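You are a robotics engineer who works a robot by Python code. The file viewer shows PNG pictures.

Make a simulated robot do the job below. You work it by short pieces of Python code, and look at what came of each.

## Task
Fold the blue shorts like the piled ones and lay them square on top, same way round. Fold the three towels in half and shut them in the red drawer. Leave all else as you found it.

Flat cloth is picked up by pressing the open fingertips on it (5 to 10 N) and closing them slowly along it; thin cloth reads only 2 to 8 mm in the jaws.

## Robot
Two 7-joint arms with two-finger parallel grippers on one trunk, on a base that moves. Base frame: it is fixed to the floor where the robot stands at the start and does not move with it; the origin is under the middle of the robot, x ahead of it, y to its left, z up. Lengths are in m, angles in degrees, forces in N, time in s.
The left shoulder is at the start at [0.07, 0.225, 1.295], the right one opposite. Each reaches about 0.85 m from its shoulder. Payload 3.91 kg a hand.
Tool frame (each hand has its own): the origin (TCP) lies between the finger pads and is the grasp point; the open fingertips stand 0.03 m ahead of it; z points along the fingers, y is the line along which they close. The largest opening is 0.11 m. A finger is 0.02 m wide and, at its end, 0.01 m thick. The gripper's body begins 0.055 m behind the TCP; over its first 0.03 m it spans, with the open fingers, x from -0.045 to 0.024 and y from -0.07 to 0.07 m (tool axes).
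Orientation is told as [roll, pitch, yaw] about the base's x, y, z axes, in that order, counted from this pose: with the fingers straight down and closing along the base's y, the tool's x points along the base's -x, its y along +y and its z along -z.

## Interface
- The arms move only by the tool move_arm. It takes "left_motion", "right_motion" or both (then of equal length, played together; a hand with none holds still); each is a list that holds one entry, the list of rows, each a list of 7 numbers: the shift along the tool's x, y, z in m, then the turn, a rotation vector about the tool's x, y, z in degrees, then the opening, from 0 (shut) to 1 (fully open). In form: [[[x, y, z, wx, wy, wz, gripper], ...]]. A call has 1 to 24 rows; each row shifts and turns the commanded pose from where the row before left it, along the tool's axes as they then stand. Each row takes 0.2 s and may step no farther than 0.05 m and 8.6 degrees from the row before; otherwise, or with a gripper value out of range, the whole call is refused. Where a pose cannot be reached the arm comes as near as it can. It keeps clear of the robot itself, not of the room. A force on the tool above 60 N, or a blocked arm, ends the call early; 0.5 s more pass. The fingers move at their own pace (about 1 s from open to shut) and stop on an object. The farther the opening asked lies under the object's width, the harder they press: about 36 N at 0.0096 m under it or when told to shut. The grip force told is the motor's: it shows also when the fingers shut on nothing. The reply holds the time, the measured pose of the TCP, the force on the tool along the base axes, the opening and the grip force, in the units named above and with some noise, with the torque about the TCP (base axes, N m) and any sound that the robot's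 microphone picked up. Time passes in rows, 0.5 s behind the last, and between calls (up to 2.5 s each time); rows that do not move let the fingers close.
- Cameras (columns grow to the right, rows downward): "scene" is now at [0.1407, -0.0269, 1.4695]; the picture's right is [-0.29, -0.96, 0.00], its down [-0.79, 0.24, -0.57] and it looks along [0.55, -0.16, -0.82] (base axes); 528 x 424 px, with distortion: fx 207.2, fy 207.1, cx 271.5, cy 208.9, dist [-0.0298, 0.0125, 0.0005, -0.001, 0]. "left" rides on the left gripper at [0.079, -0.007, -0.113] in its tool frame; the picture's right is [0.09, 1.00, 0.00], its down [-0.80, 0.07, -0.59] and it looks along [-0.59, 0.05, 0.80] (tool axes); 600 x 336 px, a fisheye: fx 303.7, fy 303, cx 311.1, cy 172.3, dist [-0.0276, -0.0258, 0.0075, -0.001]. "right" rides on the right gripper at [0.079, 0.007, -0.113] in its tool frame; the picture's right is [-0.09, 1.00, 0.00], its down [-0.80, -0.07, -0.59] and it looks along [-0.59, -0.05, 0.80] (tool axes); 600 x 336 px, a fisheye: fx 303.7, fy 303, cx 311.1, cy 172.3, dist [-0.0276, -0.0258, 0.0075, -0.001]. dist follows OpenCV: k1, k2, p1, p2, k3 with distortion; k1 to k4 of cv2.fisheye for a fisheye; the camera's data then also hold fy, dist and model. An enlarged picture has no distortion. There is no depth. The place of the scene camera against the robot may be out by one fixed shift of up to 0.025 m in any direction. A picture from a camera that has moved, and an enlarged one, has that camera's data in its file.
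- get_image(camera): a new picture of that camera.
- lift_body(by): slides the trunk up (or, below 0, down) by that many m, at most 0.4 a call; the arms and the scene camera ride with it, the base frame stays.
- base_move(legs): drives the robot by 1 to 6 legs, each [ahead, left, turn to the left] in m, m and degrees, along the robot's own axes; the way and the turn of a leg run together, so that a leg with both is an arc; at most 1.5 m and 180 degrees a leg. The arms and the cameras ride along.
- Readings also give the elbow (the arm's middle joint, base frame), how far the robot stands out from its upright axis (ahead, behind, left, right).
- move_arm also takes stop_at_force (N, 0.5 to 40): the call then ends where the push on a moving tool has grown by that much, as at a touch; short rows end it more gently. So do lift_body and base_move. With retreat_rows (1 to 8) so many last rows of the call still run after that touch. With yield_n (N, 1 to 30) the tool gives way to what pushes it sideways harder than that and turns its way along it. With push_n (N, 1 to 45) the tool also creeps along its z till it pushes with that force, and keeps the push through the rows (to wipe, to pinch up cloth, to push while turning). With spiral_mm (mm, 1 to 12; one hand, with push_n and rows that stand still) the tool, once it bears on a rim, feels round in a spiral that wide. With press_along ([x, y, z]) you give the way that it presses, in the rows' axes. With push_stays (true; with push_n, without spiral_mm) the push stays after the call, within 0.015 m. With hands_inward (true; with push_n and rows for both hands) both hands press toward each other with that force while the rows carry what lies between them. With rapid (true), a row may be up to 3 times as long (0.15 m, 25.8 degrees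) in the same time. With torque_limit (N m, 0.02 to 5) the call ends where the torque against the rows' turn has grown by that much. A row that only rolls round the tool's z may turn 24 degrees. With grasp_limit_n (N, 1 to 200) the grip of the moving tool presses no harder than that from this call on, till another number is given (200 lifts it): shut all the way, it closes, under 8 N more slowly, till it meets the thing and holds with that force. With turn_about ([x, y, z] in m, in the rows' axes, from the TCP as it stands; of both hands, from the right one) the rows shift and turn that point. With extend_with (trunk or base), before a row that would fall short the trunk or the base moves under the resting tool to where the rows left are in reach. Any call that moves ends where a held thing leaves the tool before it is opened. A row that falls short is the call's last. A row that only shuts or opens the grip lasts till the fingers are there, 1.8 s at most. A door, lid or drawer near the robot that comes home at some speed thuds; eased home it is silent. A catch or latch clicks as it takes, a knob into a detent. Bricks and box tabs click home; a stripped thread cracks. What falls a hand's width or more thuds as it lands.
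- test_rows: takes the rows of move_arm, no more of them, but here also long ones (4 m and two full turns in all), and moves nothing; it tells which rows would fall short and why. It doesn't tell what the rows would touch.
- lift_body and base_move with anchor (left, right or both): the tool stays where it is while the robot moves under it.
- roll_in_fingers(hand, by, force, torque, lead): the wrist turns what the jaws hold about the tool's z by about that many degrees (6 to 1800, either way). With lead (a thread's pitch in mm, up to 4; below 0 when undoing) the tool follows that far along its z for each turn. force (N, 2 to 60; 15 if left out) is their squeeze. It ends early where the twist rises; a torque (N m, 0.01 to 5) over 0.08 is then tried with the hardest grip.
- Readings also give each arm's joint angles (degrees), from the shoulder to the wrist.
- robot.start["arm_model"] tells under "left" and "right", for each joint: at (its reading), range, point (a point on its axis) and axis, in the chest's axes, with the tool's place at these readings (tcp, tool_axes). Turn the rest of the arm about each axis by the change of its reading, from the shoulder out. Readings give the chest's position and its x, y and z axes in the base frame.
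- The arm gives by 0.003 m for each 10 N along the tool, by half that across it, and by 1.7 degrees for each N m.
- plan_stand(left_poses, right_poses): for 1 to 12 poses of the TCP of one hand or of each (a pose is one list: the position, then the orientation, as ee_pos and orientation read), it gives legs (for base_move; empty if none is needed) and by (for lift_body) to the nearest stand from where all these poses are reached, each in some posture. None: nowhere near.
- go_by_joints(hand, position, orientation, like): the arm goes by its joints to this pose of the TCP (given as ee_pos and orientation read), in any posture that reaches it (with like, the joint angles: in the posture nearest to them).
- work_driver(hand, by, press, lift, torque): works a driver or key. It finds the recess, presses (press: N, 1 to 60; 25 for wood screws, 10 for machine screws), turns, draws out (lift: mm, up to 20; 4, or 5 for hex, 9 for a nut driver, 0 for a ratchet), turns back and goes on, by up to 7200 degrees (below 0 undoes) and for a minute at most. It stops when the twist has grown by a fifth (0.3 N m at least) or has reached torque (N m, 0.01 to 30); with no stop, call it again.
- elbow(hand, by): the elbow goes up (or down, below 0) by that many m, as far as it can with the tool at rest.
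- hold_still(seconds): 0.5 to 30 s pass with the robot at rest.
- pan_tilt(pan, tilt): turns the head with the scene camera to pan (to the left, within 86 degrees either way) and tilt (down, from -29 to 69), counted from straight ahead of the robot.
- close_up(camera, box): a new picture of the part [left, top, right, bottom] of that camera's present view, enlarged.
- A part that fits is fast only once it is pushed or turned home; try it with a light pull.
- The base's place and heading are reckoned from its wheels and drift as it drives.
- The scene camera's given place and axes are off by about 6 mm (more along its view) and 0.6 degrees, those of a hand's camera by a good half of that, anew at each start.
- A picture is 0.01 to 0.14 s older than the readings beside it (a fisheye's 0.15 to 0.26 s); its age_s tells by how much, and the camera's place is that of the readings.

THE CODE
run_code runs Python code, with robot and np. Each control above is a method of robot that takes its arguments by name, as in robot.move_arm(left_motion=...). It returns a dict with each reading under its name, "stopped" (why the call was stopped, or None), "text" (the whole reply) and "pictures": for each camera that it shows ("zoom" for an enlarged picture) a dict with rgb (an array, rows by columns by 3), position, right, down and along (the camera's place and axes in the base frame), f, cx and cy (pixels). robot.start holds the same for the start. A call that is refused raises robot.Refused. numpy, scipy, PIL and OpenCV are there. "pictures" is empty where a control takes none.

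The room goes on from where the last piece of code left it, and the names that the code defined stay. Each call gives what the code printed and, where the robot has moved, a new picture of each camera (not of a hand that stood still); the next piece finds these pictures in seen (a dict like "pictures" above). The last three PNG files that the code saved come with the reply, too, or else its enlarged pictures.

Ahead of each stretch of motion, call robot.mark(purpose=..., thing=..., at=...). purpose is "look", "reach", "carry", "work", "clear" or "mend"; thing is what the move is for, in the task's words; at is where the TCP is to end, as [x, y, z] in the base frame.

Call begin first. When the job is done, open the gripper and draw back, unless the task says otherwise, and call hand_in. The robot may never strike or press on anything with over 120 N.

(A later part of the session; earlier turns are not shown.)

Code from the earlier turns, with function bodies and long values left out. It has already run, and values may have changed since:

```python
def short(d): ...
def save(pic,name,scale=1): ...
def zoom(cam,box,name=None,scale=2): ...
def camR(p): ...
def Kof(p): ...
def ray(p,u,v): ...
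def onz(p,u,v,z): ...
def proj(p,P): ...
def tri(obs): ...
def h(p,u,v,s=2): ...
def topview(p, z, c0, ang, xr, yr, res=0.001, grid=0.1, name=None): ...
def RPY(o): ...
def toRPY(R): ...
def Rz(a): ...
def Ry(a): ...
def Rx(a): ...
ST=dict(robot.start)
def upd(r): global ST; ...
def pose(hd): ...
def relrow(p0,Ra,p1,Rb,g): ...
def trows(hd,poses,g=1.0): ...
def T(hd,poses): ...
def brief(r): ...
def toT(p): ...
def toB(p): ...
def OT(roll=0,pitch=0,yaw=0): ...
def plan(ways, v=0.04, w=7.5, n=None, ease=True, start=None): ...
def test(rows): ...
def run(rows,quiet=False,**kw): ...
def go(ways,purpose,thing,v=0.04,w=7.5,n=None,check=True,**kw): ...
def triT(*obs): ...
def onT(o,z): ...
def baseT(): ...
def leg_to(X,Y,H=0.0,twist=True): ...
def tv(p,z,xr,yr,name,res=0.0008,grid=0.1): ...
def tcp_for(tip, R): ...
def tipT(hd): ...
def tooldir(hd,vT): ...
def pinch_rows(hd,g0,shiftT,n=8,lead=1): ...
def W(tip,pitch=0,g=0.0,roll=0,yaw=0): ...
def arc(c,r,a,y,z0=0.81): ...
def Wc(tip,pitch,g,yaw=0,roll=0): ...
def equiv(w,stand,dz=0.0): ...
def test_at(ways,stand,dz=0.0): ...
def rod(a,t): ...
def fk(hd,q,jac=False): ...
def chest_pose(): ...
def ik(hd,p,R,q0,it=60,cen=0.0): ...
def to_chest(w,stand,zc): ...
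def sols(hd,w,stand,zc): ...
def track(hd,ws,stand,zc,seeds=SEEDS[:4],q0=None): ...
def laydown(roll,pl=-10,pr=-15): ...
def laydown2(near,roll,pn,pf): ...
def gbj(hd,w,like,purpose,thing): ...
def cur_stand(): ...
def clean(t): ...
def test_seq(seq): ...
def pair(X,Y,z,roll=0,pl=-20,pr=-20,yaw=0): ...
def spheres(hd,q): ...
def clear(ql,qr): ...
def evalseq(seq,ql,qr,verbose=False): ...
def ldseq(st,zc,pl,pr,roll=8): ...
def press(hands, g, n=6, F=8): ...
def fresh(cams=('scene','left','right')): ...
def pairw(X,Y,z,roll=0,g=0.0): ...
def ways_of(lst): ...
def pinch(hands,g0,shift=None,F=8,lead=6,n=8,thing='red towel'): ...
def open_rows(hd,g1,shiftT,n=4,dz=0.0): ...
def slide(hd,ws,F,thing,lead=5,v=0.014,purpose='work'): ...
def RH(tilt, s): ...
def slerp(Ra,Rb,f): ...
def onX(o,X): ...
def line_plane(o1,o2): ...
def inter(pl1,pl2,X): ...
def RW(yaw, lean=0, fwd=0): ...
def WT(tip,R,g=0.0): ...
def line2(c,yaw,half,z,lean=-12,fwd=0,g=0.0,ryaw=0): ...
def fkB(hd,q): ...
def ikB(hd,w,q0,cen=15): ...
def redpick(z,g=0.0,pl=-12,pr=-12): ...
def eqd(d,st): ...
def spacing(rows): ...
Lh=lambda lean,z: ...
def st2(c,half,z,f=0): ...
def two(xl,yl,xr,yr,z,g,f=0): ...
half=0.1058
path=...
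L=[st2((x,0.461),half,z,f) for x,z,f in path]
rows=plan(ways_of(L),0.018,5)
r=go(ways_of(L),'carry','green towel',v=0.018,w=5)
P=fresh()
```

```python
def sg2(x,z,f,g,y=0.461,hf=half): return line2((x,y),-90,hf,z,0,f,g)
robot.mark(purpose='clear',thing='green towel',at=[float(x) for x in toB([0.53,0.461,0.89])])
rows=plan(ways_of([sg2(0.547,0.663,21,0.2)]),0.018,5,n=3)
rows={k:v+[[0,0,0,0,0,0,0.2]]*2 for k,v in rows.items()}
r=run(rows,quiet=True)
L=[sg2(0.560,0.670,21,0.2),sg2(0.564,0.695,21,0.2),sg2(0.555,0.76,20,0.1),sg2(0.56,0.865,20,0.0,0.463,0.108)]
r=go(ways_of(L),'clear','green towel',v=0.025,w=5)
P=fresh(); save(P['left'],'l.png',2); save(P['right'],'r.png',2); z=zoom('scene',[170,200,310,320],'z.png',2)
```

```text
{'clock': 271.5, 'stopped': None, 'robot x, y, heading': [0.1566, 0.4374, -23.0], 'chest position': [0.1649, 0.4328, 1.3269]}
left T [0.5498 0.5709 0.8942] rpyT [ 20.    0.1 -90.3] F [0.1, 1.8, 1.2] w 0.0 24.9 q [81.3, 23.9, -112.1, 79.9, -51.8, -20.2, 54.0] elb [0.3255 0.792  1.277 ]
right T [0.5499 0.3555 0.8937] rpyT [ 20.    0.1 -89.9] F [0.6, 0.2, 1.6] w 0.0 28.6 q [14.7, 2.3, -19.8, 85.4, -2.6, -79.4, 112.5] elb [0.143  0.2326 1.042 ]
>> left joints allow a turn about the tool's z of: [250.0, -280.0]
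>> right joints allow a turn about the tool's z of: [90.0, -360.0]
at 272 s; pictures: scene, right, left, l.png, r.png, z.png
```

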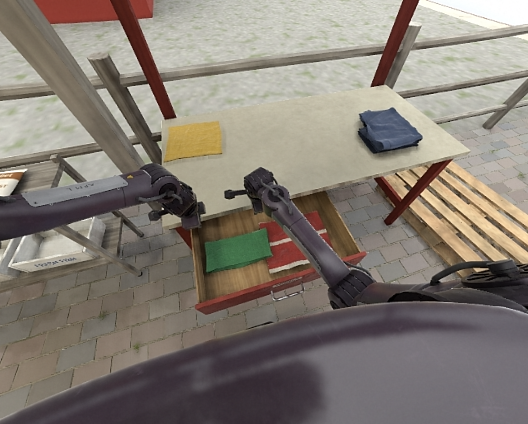

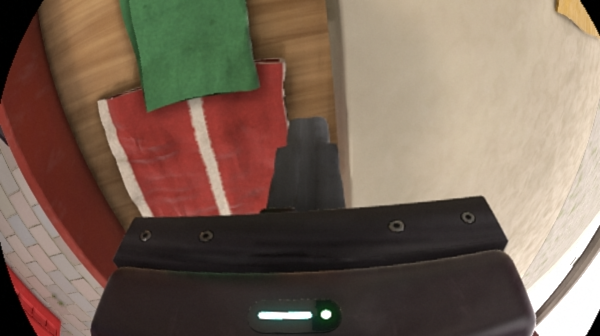

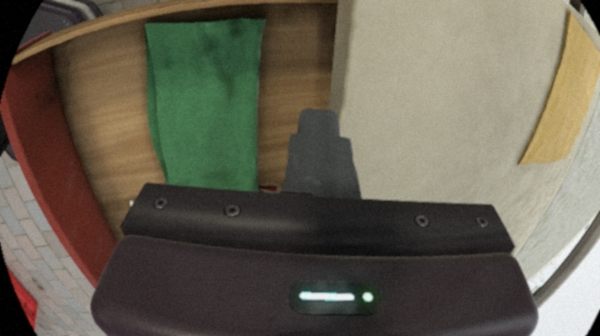

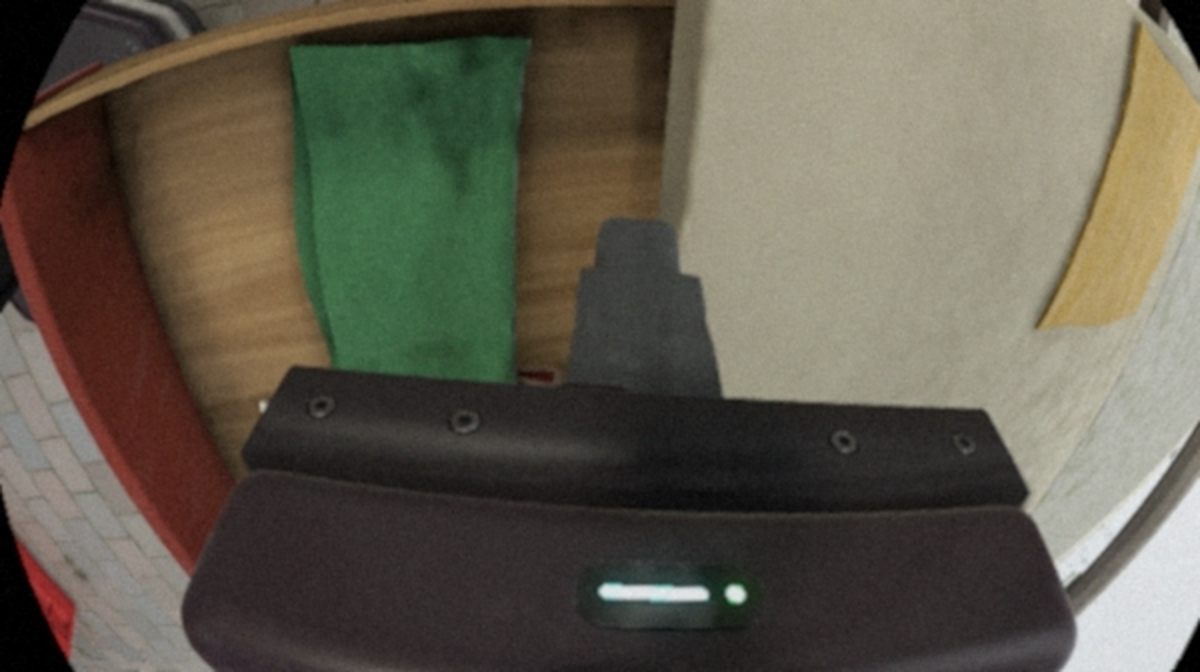

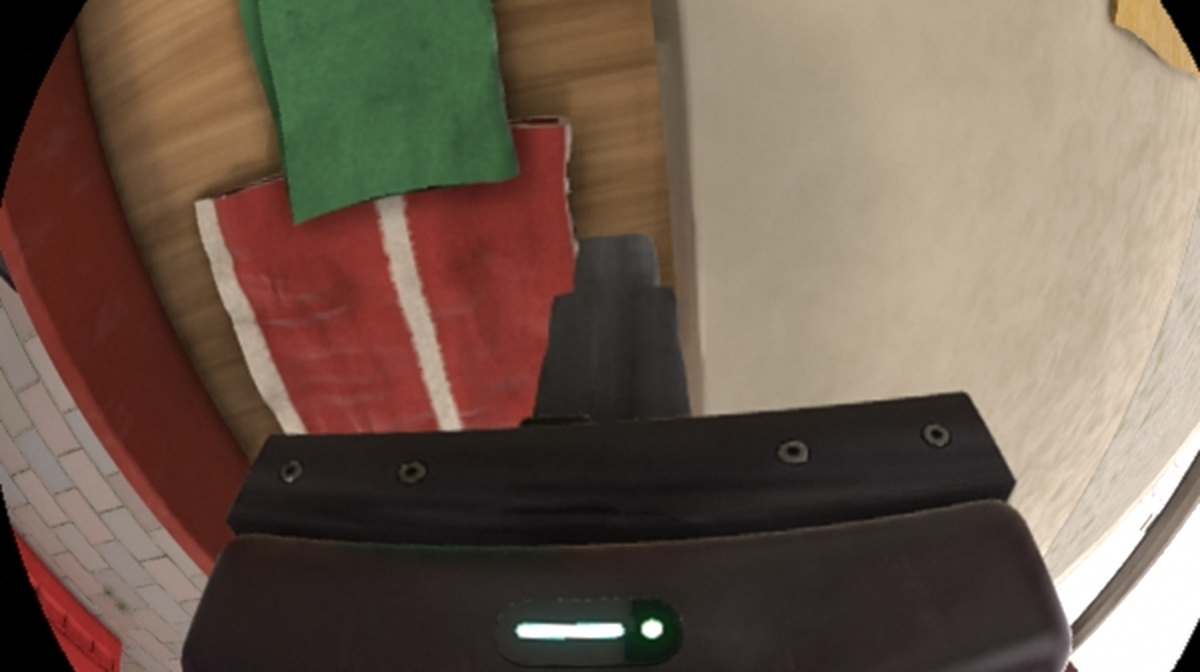

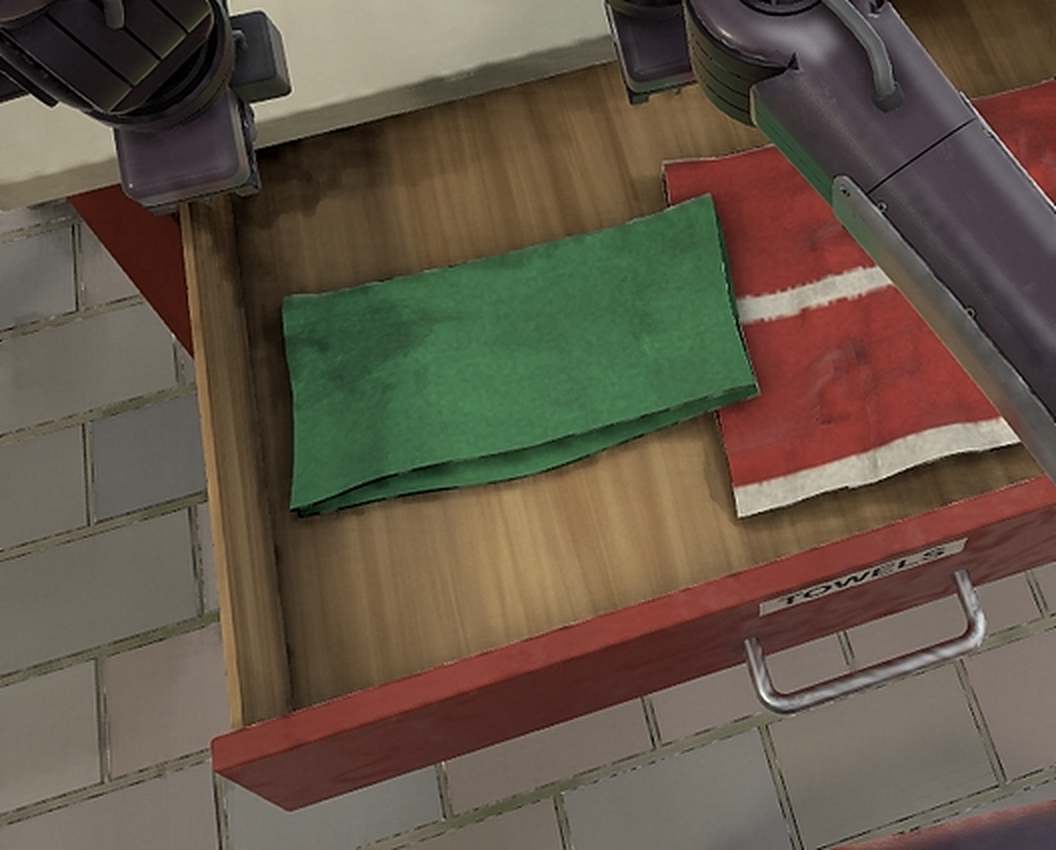

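```python
zc=ST['chest position'][2]
def zt(f): return 0.8035+0.01*abs(np.sin(np.radians(f)))
for X0 in (0.25,0.265):
  for F in (30,35,40):
    sy=(X0,0.575,0)
    seq=[(two(0.90,0.684,0.89,0.47,0.86,0,F-5),sy,zc),(two(1.012,0.685,0.997,0.472,0.83,0,F),sy,zc),(two(1.012,0.685,0.997,0.472,zt(F),0,F),sy,zc),
         (two(0.91,0.68,0.90,0.467,zt(F*.7),0,F*.7),sy,zc),(two(0.81,0.675,0.805,0.462,zt(F*.4),0,F*.4),sy,zc),(two(0.71,0.672,0.71,0.459,zt(0),0,0),sy,zc),(two(0.72,0.672,0.72,0.459,0.85,0,0),sy,zc),(two(0.82,0.672,0.82,0.459,0.85,0,0),sy,zc),(two(0.82,0.672,0.82,0.459,0.803,0,0),sy,zc)]
    print(X0,F,test_seq(seq))
```

```text
0.25 30 left hand would fall short: row 2, 3 (row 2: joint 3 at its end; short by 0.012 m and 0.0 degrees; another posture of the arm reaches the last pose)
0.25 35 left hand would fall short: row 3 (row 3: joint 3, 4 at its end; short by 0.019 m and 0.0 degrees; another posture of the arm reaches the last pose)
0.25 40 every row is in reach
0.265 30 every row is in reach
0.265 35 every row is in reach
0.265 40 every row is in reach
at 272 s; pictures: scene
```

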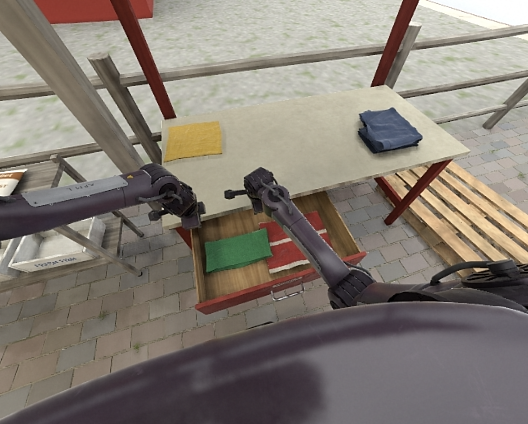

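```python
robot.mark(purpose='reach',thing='yellow towel',at=[float(x) for x in toB([0.84,0.575,0.89])])
r=upd(robot.base_move(legs=[leg_to(0.262,0.572,0)])); brief(r); print(cur_stand())
P=fresh()
tv(P['left'],0.803,(0.9,1.35),(0.35,0.8),'tl.png',res=0.0005,grid=0.05)
tv(P['right'],0.803,(0.9,1.35),(0.35,0.8),'tr.png',res=0.0005,grid=0.05)
tv(P['scene'],0.803,(0.6,1.35),(0.3,0.8),'ts.png',res=0.0007,grid=0.05)
```

```text
{'clock': 274.6, 'stopped': None, 'robot x, y, heading': [0.469, 0.426, -22.5], 'chest position': [0.4751, 0.4231, 1.3269]}
left T [0.839  0.6838 0.894 ] rpyT [ 19.9   0.  -90.1] F [0.4, 1.7, 0.1] w 0.0 24.6 q [81.3, 23.9, -112.1, 80.0, -51.8, -20.3, 54.0] elb [0.6144 0.9048 1.277 ]
right T [0.8392 0.4684 0.8933] rpyT [ 20.    0.1 -89.7] F [0.3, -0.2, 1.1] w 0.0 28.3 q [14.5, 2.4, -19.9, 85.6, -2.6, -79.3, 112.5] elb [0.4327 0.3435 1.041 ]
(np.float64(0.2672721782664109), np.float64(0.5744585126227375), 0.3000000000000007)
at 275 s; pictures: scene, right, left, tl.png, tr.png, ts.png
```

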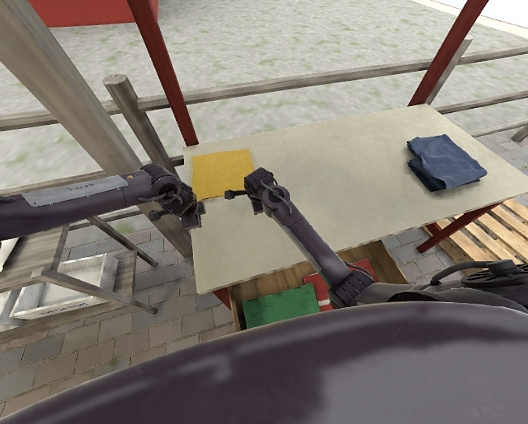

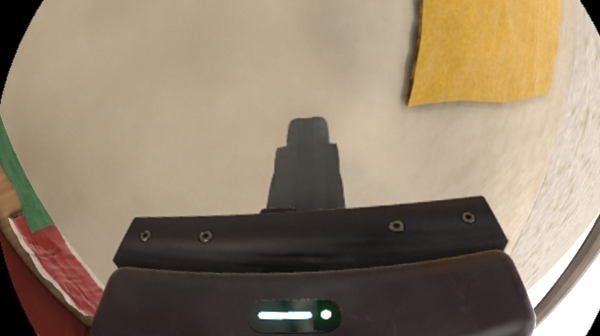

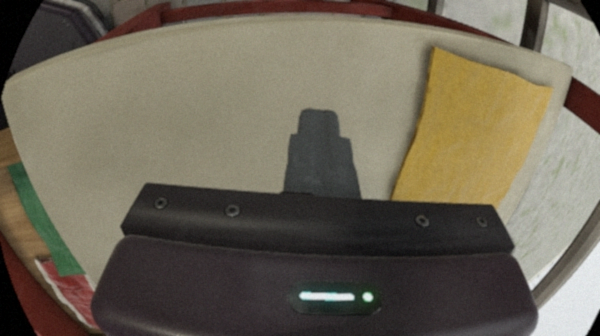

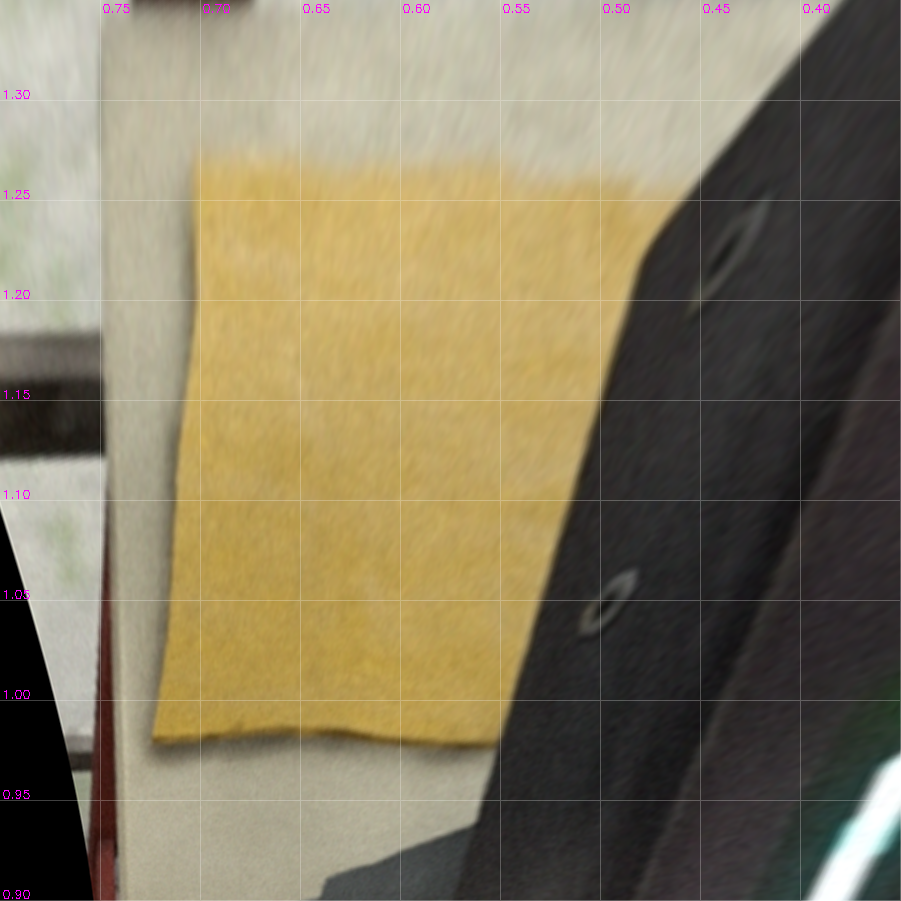

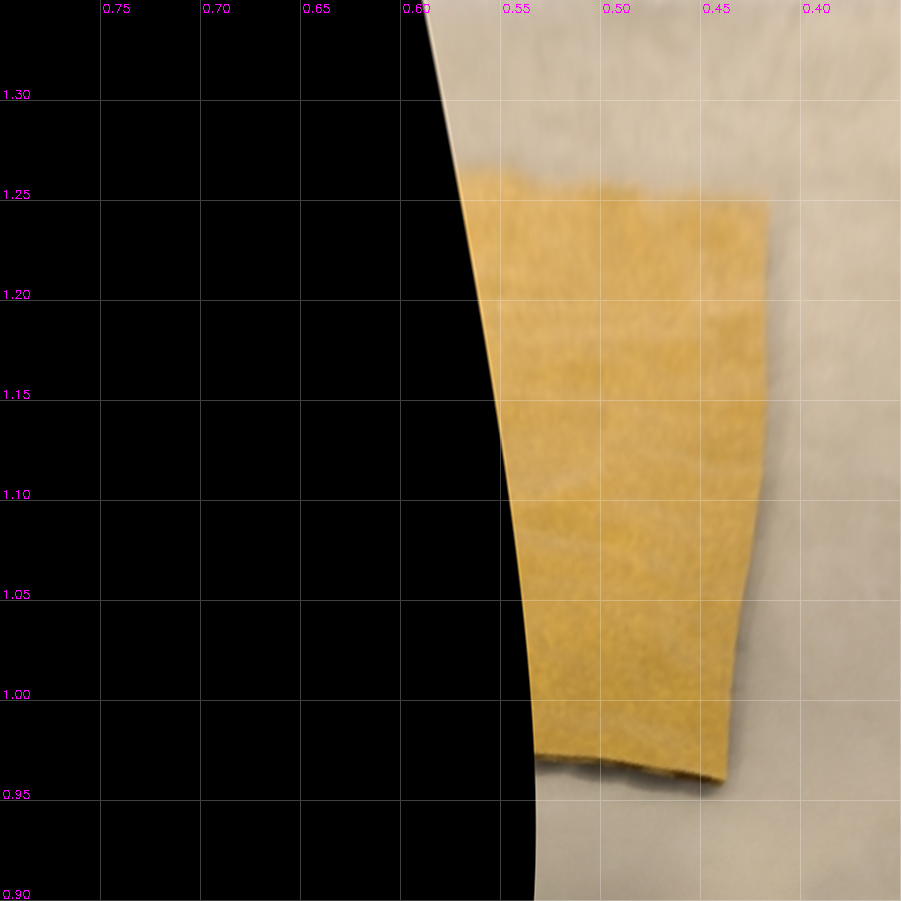

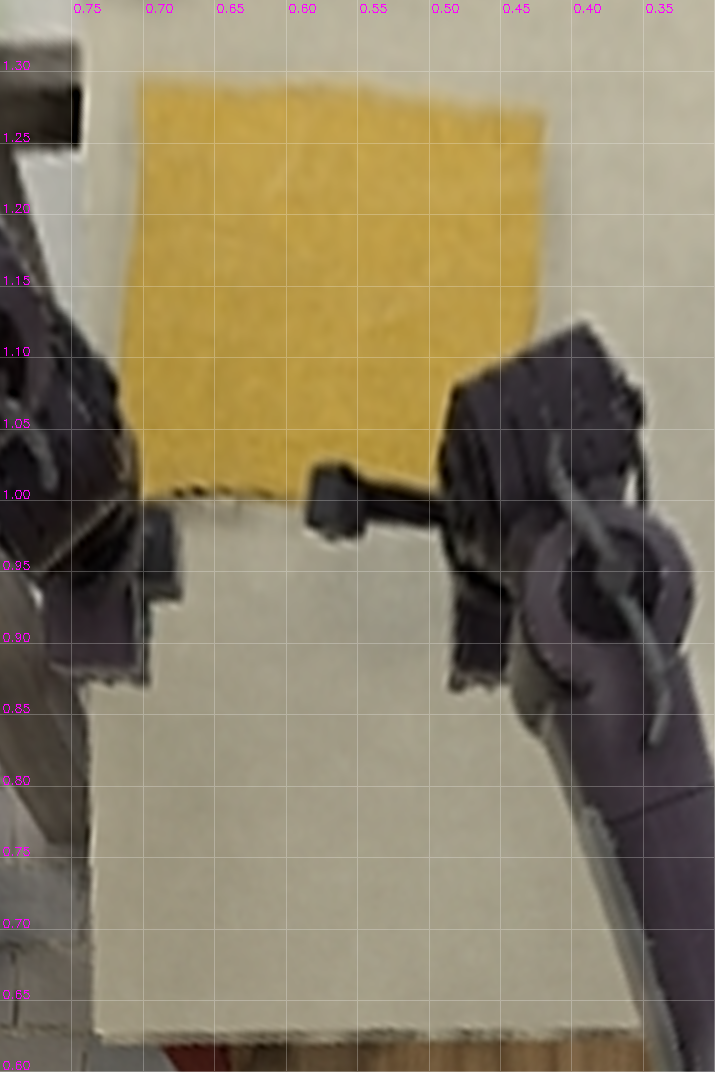

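```python
F=33
r=go(ways_of([two(0.96,0.683,0.95,0.473,0.85,0,29),two(1.012,0.682,0.997,0.475,0.828,0,F),two(1.018,0.682,1.003,0.475,0.8135,0,F)]),'reach','yellow towel',v=0.03,w=5)
if r is not None and not r['stopped']:
    L=[two(0.93,0.678,0.919,0.471,0.8135-0.0011,0,26),two(0.83,0.674,0.825,0.467,0.8135-0.0024,0,18),two(0.735,0.671,0.737,0.464,0.8135-0.0037,0,10)]
    rows=plan(ways_of(L),0.02,4)
    rows={k:[[0,0,0,0,0,0,0.0]]*5+v for k,v in rows.items()}
    t=test(rows); print(len(rows['left']),t)
    if 'short' not in t:
        pa=np.mean([tooldir(hd,[0,0,-1]) for hd in rows],0); pa=[float(x) for x in pa/np.linalg.norm(pa)]
        robot.mark(purpose='work',thing='yellow towel',at=[float(x) for x in L[-1]['right'][0]])
        r=run(rows,push_n=5,press_along=pa)
print(tipT('left'),tipT('right'))
P=fresh()
tv(P['left'],0.803,(0.6,1.05),(0.35,0.8),'tl.png',res=0.0005,grid=0.05)
tv(P['right'],0.803,(0.6,1.05),(0.35,0.8),'tr.png',res=0.0005,grid=0.05)
tv(P['scene'],0.803,(0.6,1.35),(0.3,0.8),'ts.png',res=0.0007,grid=0.05)
```

```text
{'clock': 280.1, 'stopped': None, 'robot x, y, heading': [0.469, 0.426, -22.5], 'chest position': [0.4758, 0.4224, 1.3267]}
left T [1.0045 0.6813 0.837 ] rpyT [ 33.    0.  -89.9] F [-0.3, 0.1, 1.9] w 0.0 24.4 q [52.9, -4.3, -36.0, 16.6, -9.8, -34.6, -49.0] elb [0.5851 0.7655 1.16  ]
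right T [0.9863 0.4753 0.8379] rpyT [ 32.9   0.  -90.2] F [-0.6, 0.1, -0.5] w 0.0 28.0 q [41.0, -4.9, -21.6, 34.4, 2.6, -43.4, 110.6] elb [0.5486 0.3825 1.114 ]
>> left joints allow a turn about the tool's z of: [130.0, -270.0]
>> right joints allow a turn about the tool's z of: [70.0, -360.0]
21 every row is in reach
{'clock': 282.4, 'stopped': None, 'robot x, y, heading': [0.469, 0.426, -22.5], 'chest position': [0.4748, 0.4228, 1.334]}
left T [0.9993 0.6805 0.8331] rpyT [ 32.7   0.1 -89.9] F [1.3, 0.7, 5.0] w 0.0 25.1 q [55.8, -7.8, -32.9, 7.1, -7.0, -30.2, -53.4] elb [0.5911 0.7486 1.182 ]
right T [0.9792 0.4748 0.8329] rpyT [ 32.8   0.2 -90.2] F [2.1, 0.5, 4.7] w 0.0 27.9 q [40.2, -5.1, -21.4, 33.3, 2.8, -41.8, 110.4] elb [0.5451 0.3832 1.118 ]
>> left hand out of reach, approached as far as the arm can: row 6 (row 6: the arm is stretched; short by 0.008 m and 1.0 degrees)
>> left joints allow a turn about the tool's z of: [130.0, -260.0]
>> right joints allow a turn about the tool's z of: [60.0, -360.0]
[1.0155 0.6806 0.8079] [0.9955 0.4748 0.8077]
at 282 s; pictures: scene, right, left, tl.png, tr.png, ts.png
```

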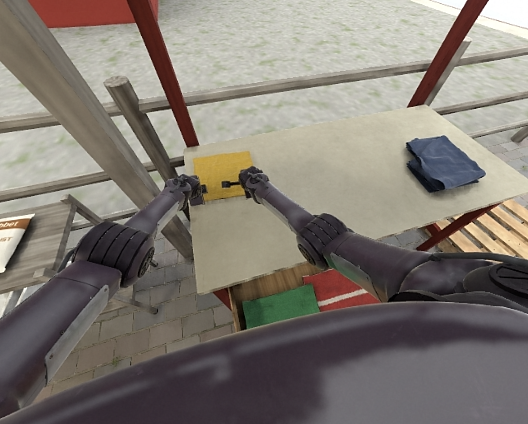

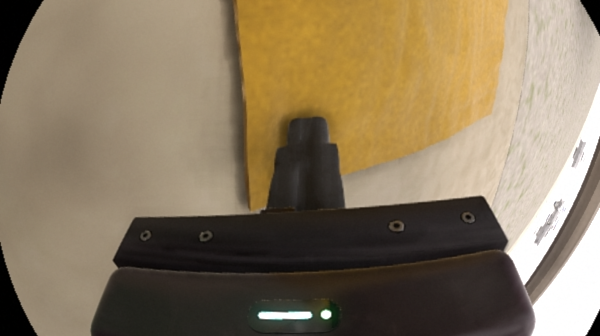

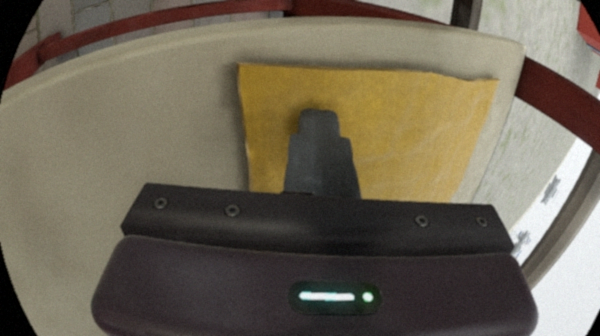

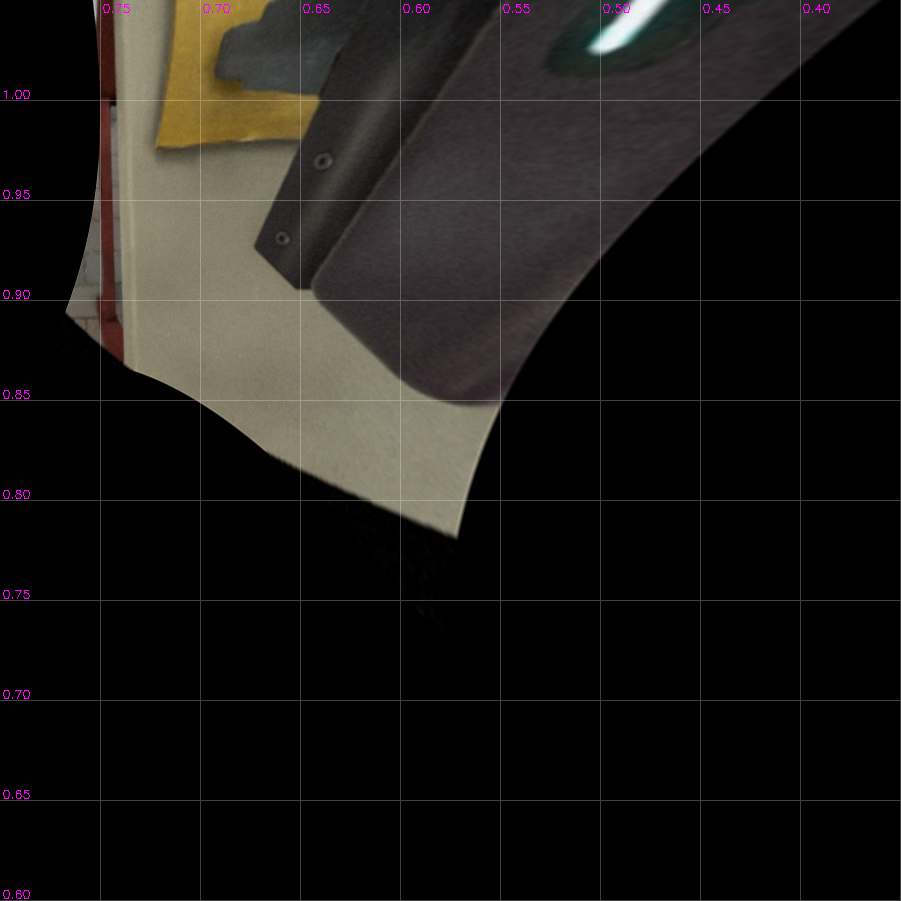

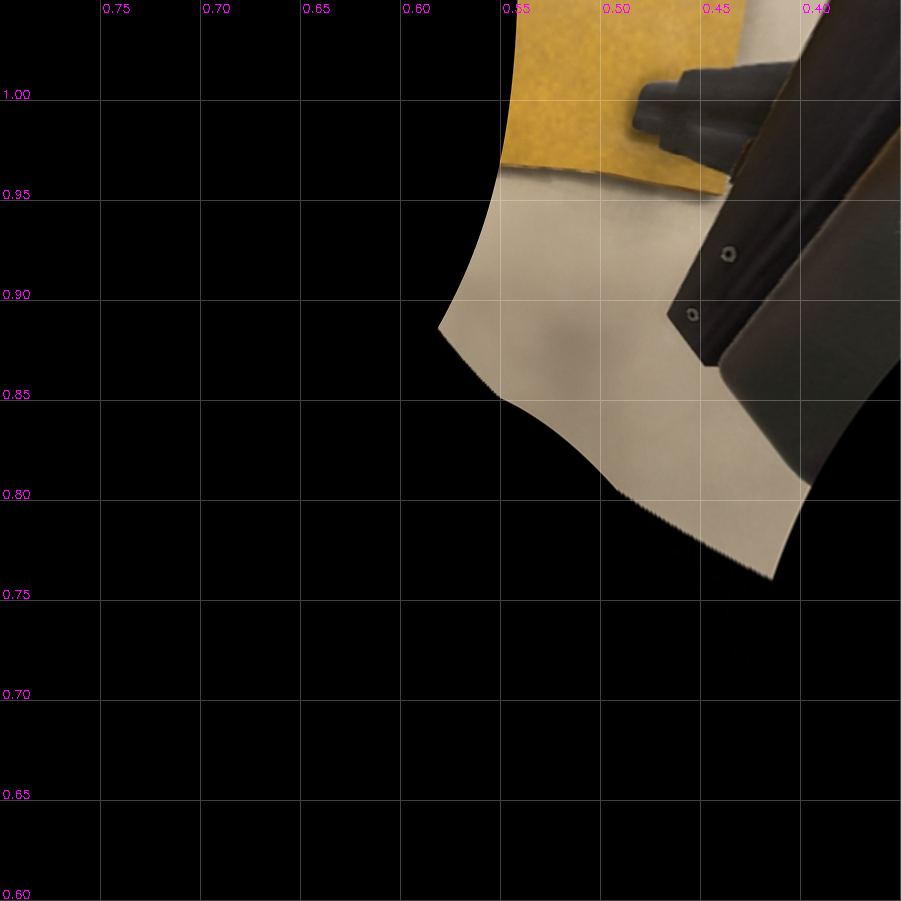

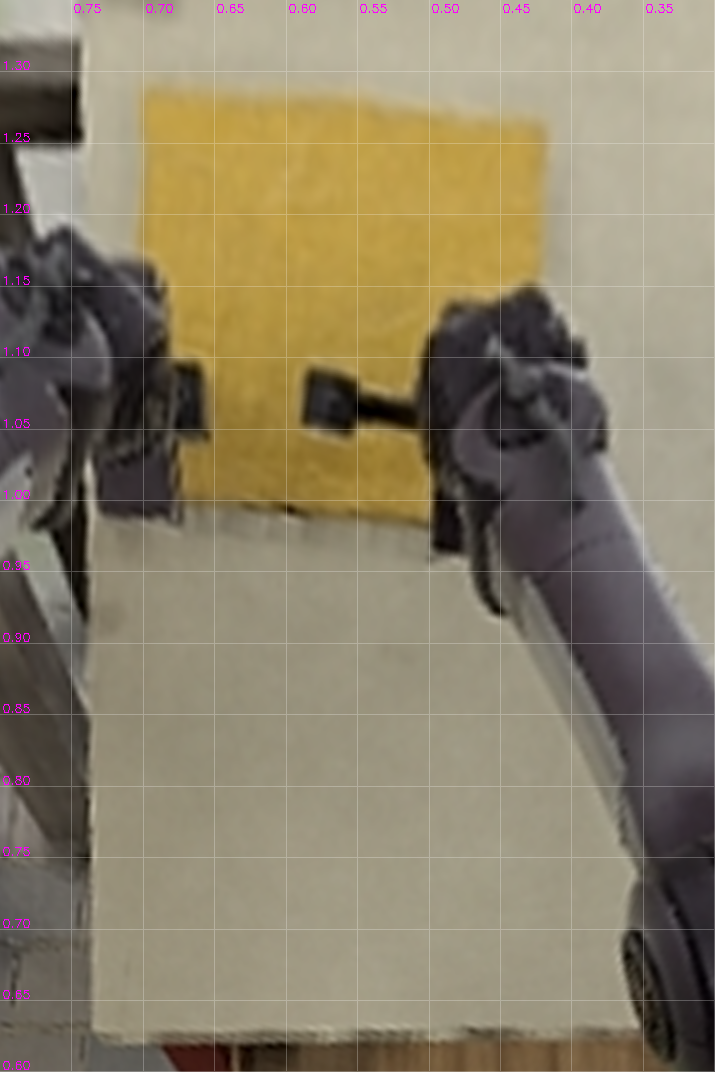

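```python
zz=lambda f,k: 0.8078-0.01*(np.sin(np.radians(33))-np.sin(np.radians(f)))+k
L=[two(0.93,0.678,0.916,0.472,zz(27,0.0003),0,27),two(0.83,0.674,0.823,0.468,zz(19,0.0007),0,19),two(0.735,0.671,0.735,0.464,zz(10,0.001),0,10)]
r=go(ways_of(L),'work','yellow towel',v=0.02,w=4)
print(tipT('left'),tipT('right'))
P=fresh()
tv(P['left'],0.803,(0.6,1.05),(0.35,0.8),'tl.png',res=0.0005,grid=0.05)
tv(P['right'],0.803,(0.6,1.05),(0.35,0.8),'tr.png',res=0.0005,grid=0.05)
tv(P['scene'],0.803,(0.6,1.35),(0.3,0.8),'ts.png',res=0.0007,grid=0.05)
```

```text
{'clock': 286.6, 'stopped': None, 'robot x, y, heading': [0.469, 0.426, -22.5], 'chest position': [0.4729, 0.4237, 1.3337]}
left T [0.7257 0.6722 0.8364] rpyT [  9.8   0.2 -90.1] F [-0.6, 0.9, -0.7] w 0.0 24.9 q [5.5, 8.0, -21.1, 90.0, -39.2, -81.0, -29.7] elb [0.3838 0.8339 1.039 ]
right T [0.7298 0.4629 0.8346] rpyT [  9.6   0.  -89.9] F [0.6, 0.0, 2.5] w 0.0 27.9 q [-0.1, 3.3, -20.7, 92.7, 3.1, -82.3, 107.9] elb [0.3566 0.3387 1.034 ]
>> left joints allow a turn about the tool's z of: [250.0, -190.0]
>> right joints allow a turn about the tool's z of: [110.0, -360.0]
[0.7308 0.6722 0.8068] [0.7349 0.4629 0.805 ]
at 287 s; pictures: scene, right, left, tl.png, tr.png, ts.png
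```

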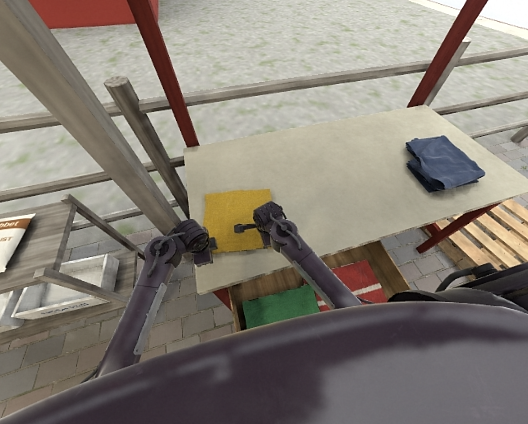

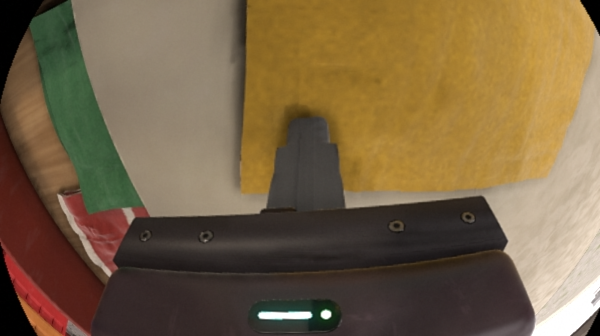

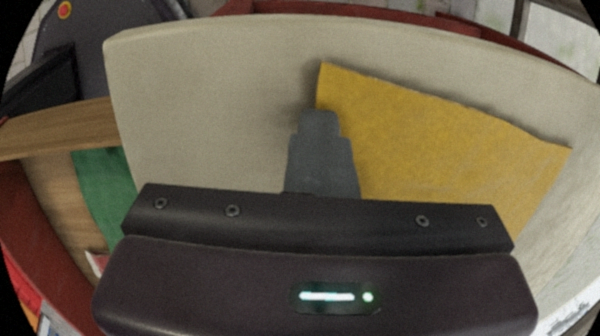

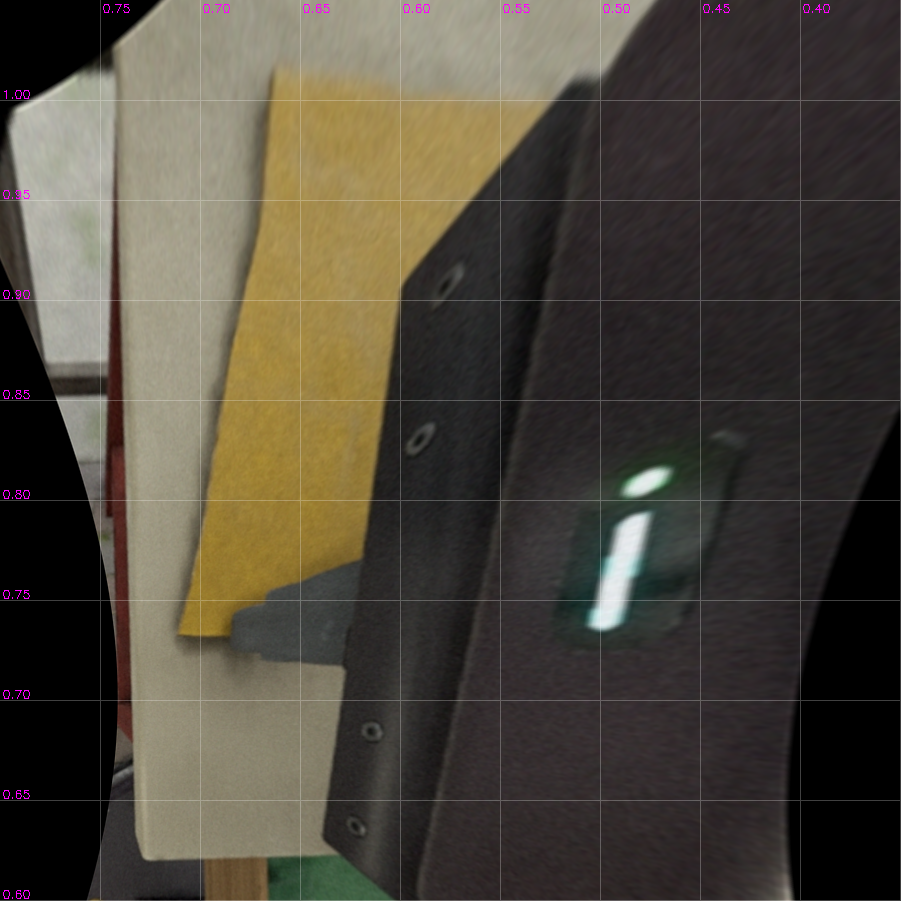

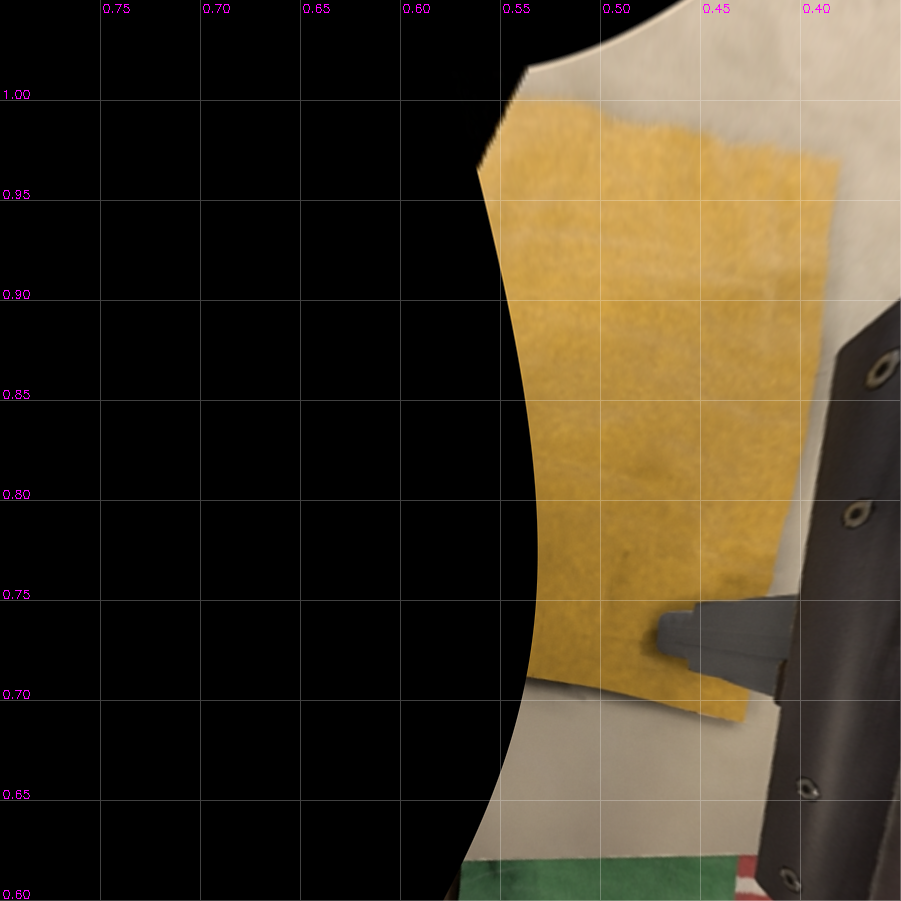

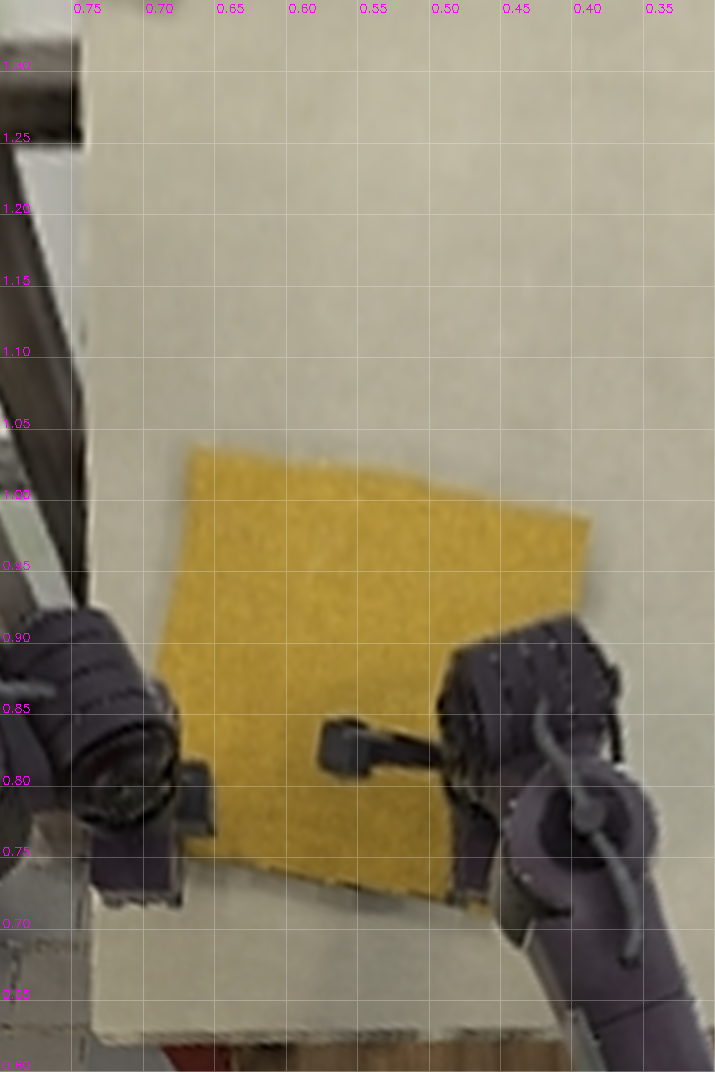

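```python
yw=-98.7; c=(0.845,0.543)
L=[two(0.738,0.671,0.742,0.463,0.825,0.05,9),line2((0.80,0.553),-95,0.106,0.84,0,4,0.3),line2((0.842,0.5435),yw,0.107,0.83,0,0,0.42),line2(c,yw,0.107,0.809,0,0,0.42)]
r=go(ways_of(L),'reach','yellow towel',v=0.025,w=5)
print(tipT('left'),tipT('right'))
P=fresh()
tv(P['left'],0.803,(0.62,1.07),(0.33,0.78),'tl.png',res=0.0005,grid=0.05)
tv(P['right'],0.803,(0.62,1.07),(0.33,0.78),'tr.png',res=0.0005,grid=0.05)
```

```text
{'clock': 289.0, 'stopped': None, 'robot x, y, heading': [0.469, 0.426, -22.5], 'chest position': [0.475, 0.4224, 1.3261]}
left T [0.8622 0.6495 0.8389] rpyT [  0.2   0.  -98.6] F [0.4, 0.8, 0.5] w 0.0459 0.0 q [38.5, -4.3, -15.6, 43.8, -36.7, -79.4, -47.6] elb [0.538  0.7718 1.104 ]
right T [0.8289 0.4378 0.8383] rpyT [ -0.1  -0.3 -98.6] F [-0.3, 0.0, 1.2] w 0.0456 0.0 q [22.4, -4.1, -10.4, 66.2, 5.0, -88.9, 104.9] elb [0.4706 0.3746 1.057 ]
>> left joints allow a turn about the tool's z of: [170.0, -120.0]
>> right joints allow a turn about the tool's z of: [100.0, -360.0]
[0.8623 0.6494 0.8089] [0.8288 0.4377 0.8083]
at 289 s; pictures: scene, right, left, tl.png, tr.png
```

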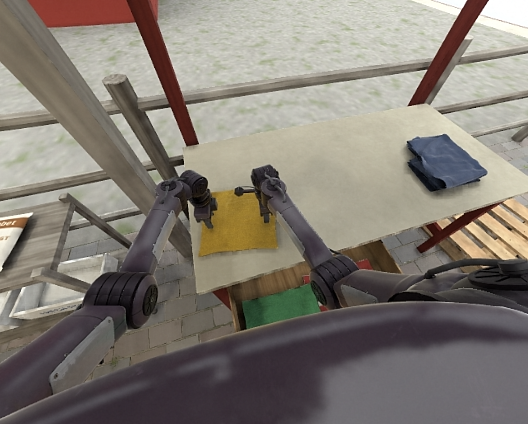

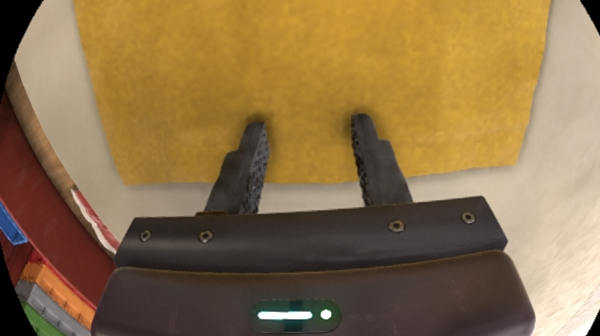

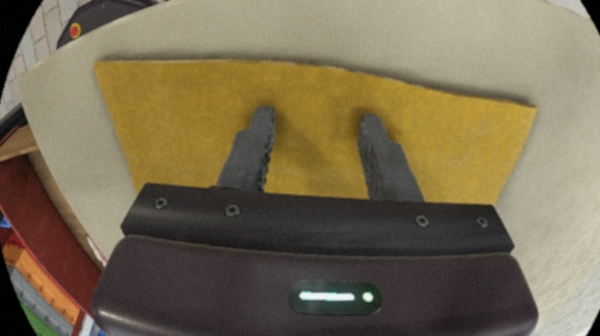

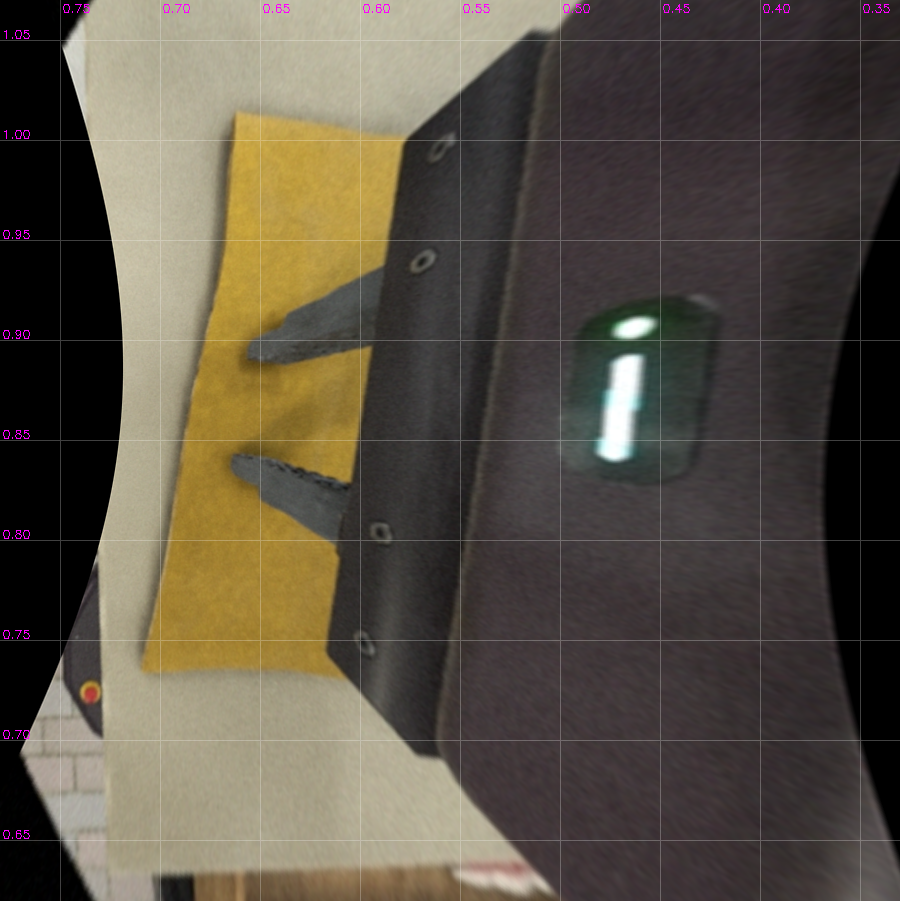

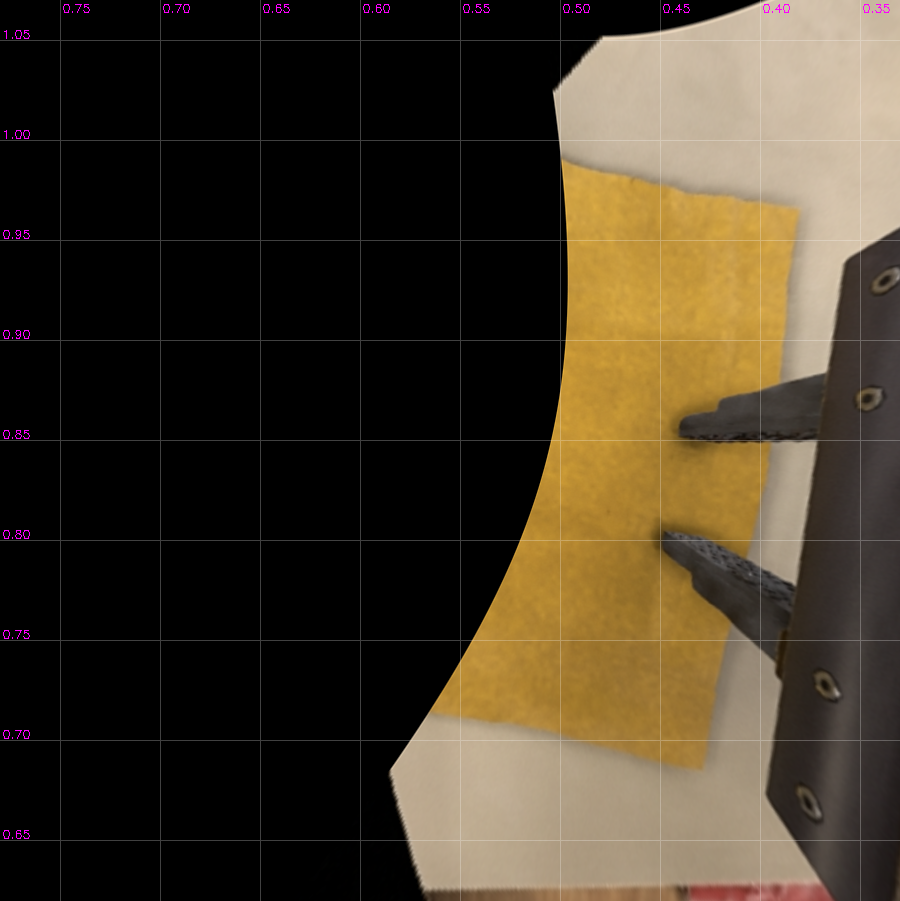

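```python
r=pinch(['left','right'],0.42,F=9,thing='yellow towel')
P=fresh(); z=zoom('scene',[170,160,310,290],'z.png',2)
s0=cur_stand(); zc=ST['chest position'][2]
sd=(-0.02,0.465,0); d=0.835-s0[0]+sd[0]
seq=[(line2((0.845,0.545),-98,0.107,0.84,0,0),s0,zc),(line2((0.84,0.555),-94,0.107,0.88,0,0),s0,zc),(line2((0.835,0.57),-90,0.107,0.935,0,0),s0,zc)]+[(st2((x,0.461),0.107,z,f),sd,zc) for x,z,f in [(d,0.935,0),(0.475,0.89,0),(0.42,0.835,0),(0.40,0.795,0),(0.41,0.773,2),(0.44,0.75,7),(0.485,0.716,13),(0.545,0.669,21)]]
print(test_seq(seq))
```

```text
{'clock': 300.2, 'stopped': None, 'robot x, y, heading': [0.469, 0.426, -22.5], 'chest position': [0.473, 0.4234, 1.3261]}
left T [0.863  0.6491 0.8332] rpyT [  0.4  -0.3 -99. ] F [-0.3, -0.6, 8.0] w 0.0065 23.1 q [39.5, -4.3, -16.5, 41.2, -35.9, -77.4, -48.4] elb [0.5424 0.7715 1.108 ]
right T [0.8294 0.4378 0.8341] rpyT [  0.2  -0.3 -98.5] F [-1.2, -0.3, 9.4] w 0.0084 7.4 q [22.8, -4.2, -10.3, 64.8, 5.2, -87.7, 104.6] elb [0.4724 0.3754 1.058 ]
>> left_mean force: [-0.45, -0.03, 8.54]
>> right_mean force: [-0.96, -0.03, 8.72]
>> left joints allow a turn about the tool's z of: [160.0, -110.0]
>> right joints allow a turn about the tool's z of: [80.0, -360.0]
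[array([0.8632, 0.649 , 0.8032]), array([0.8294, 0.4376, 0.8041])]
every row is in reach
at 300 s; pictures: scene, right, left, z.png
```

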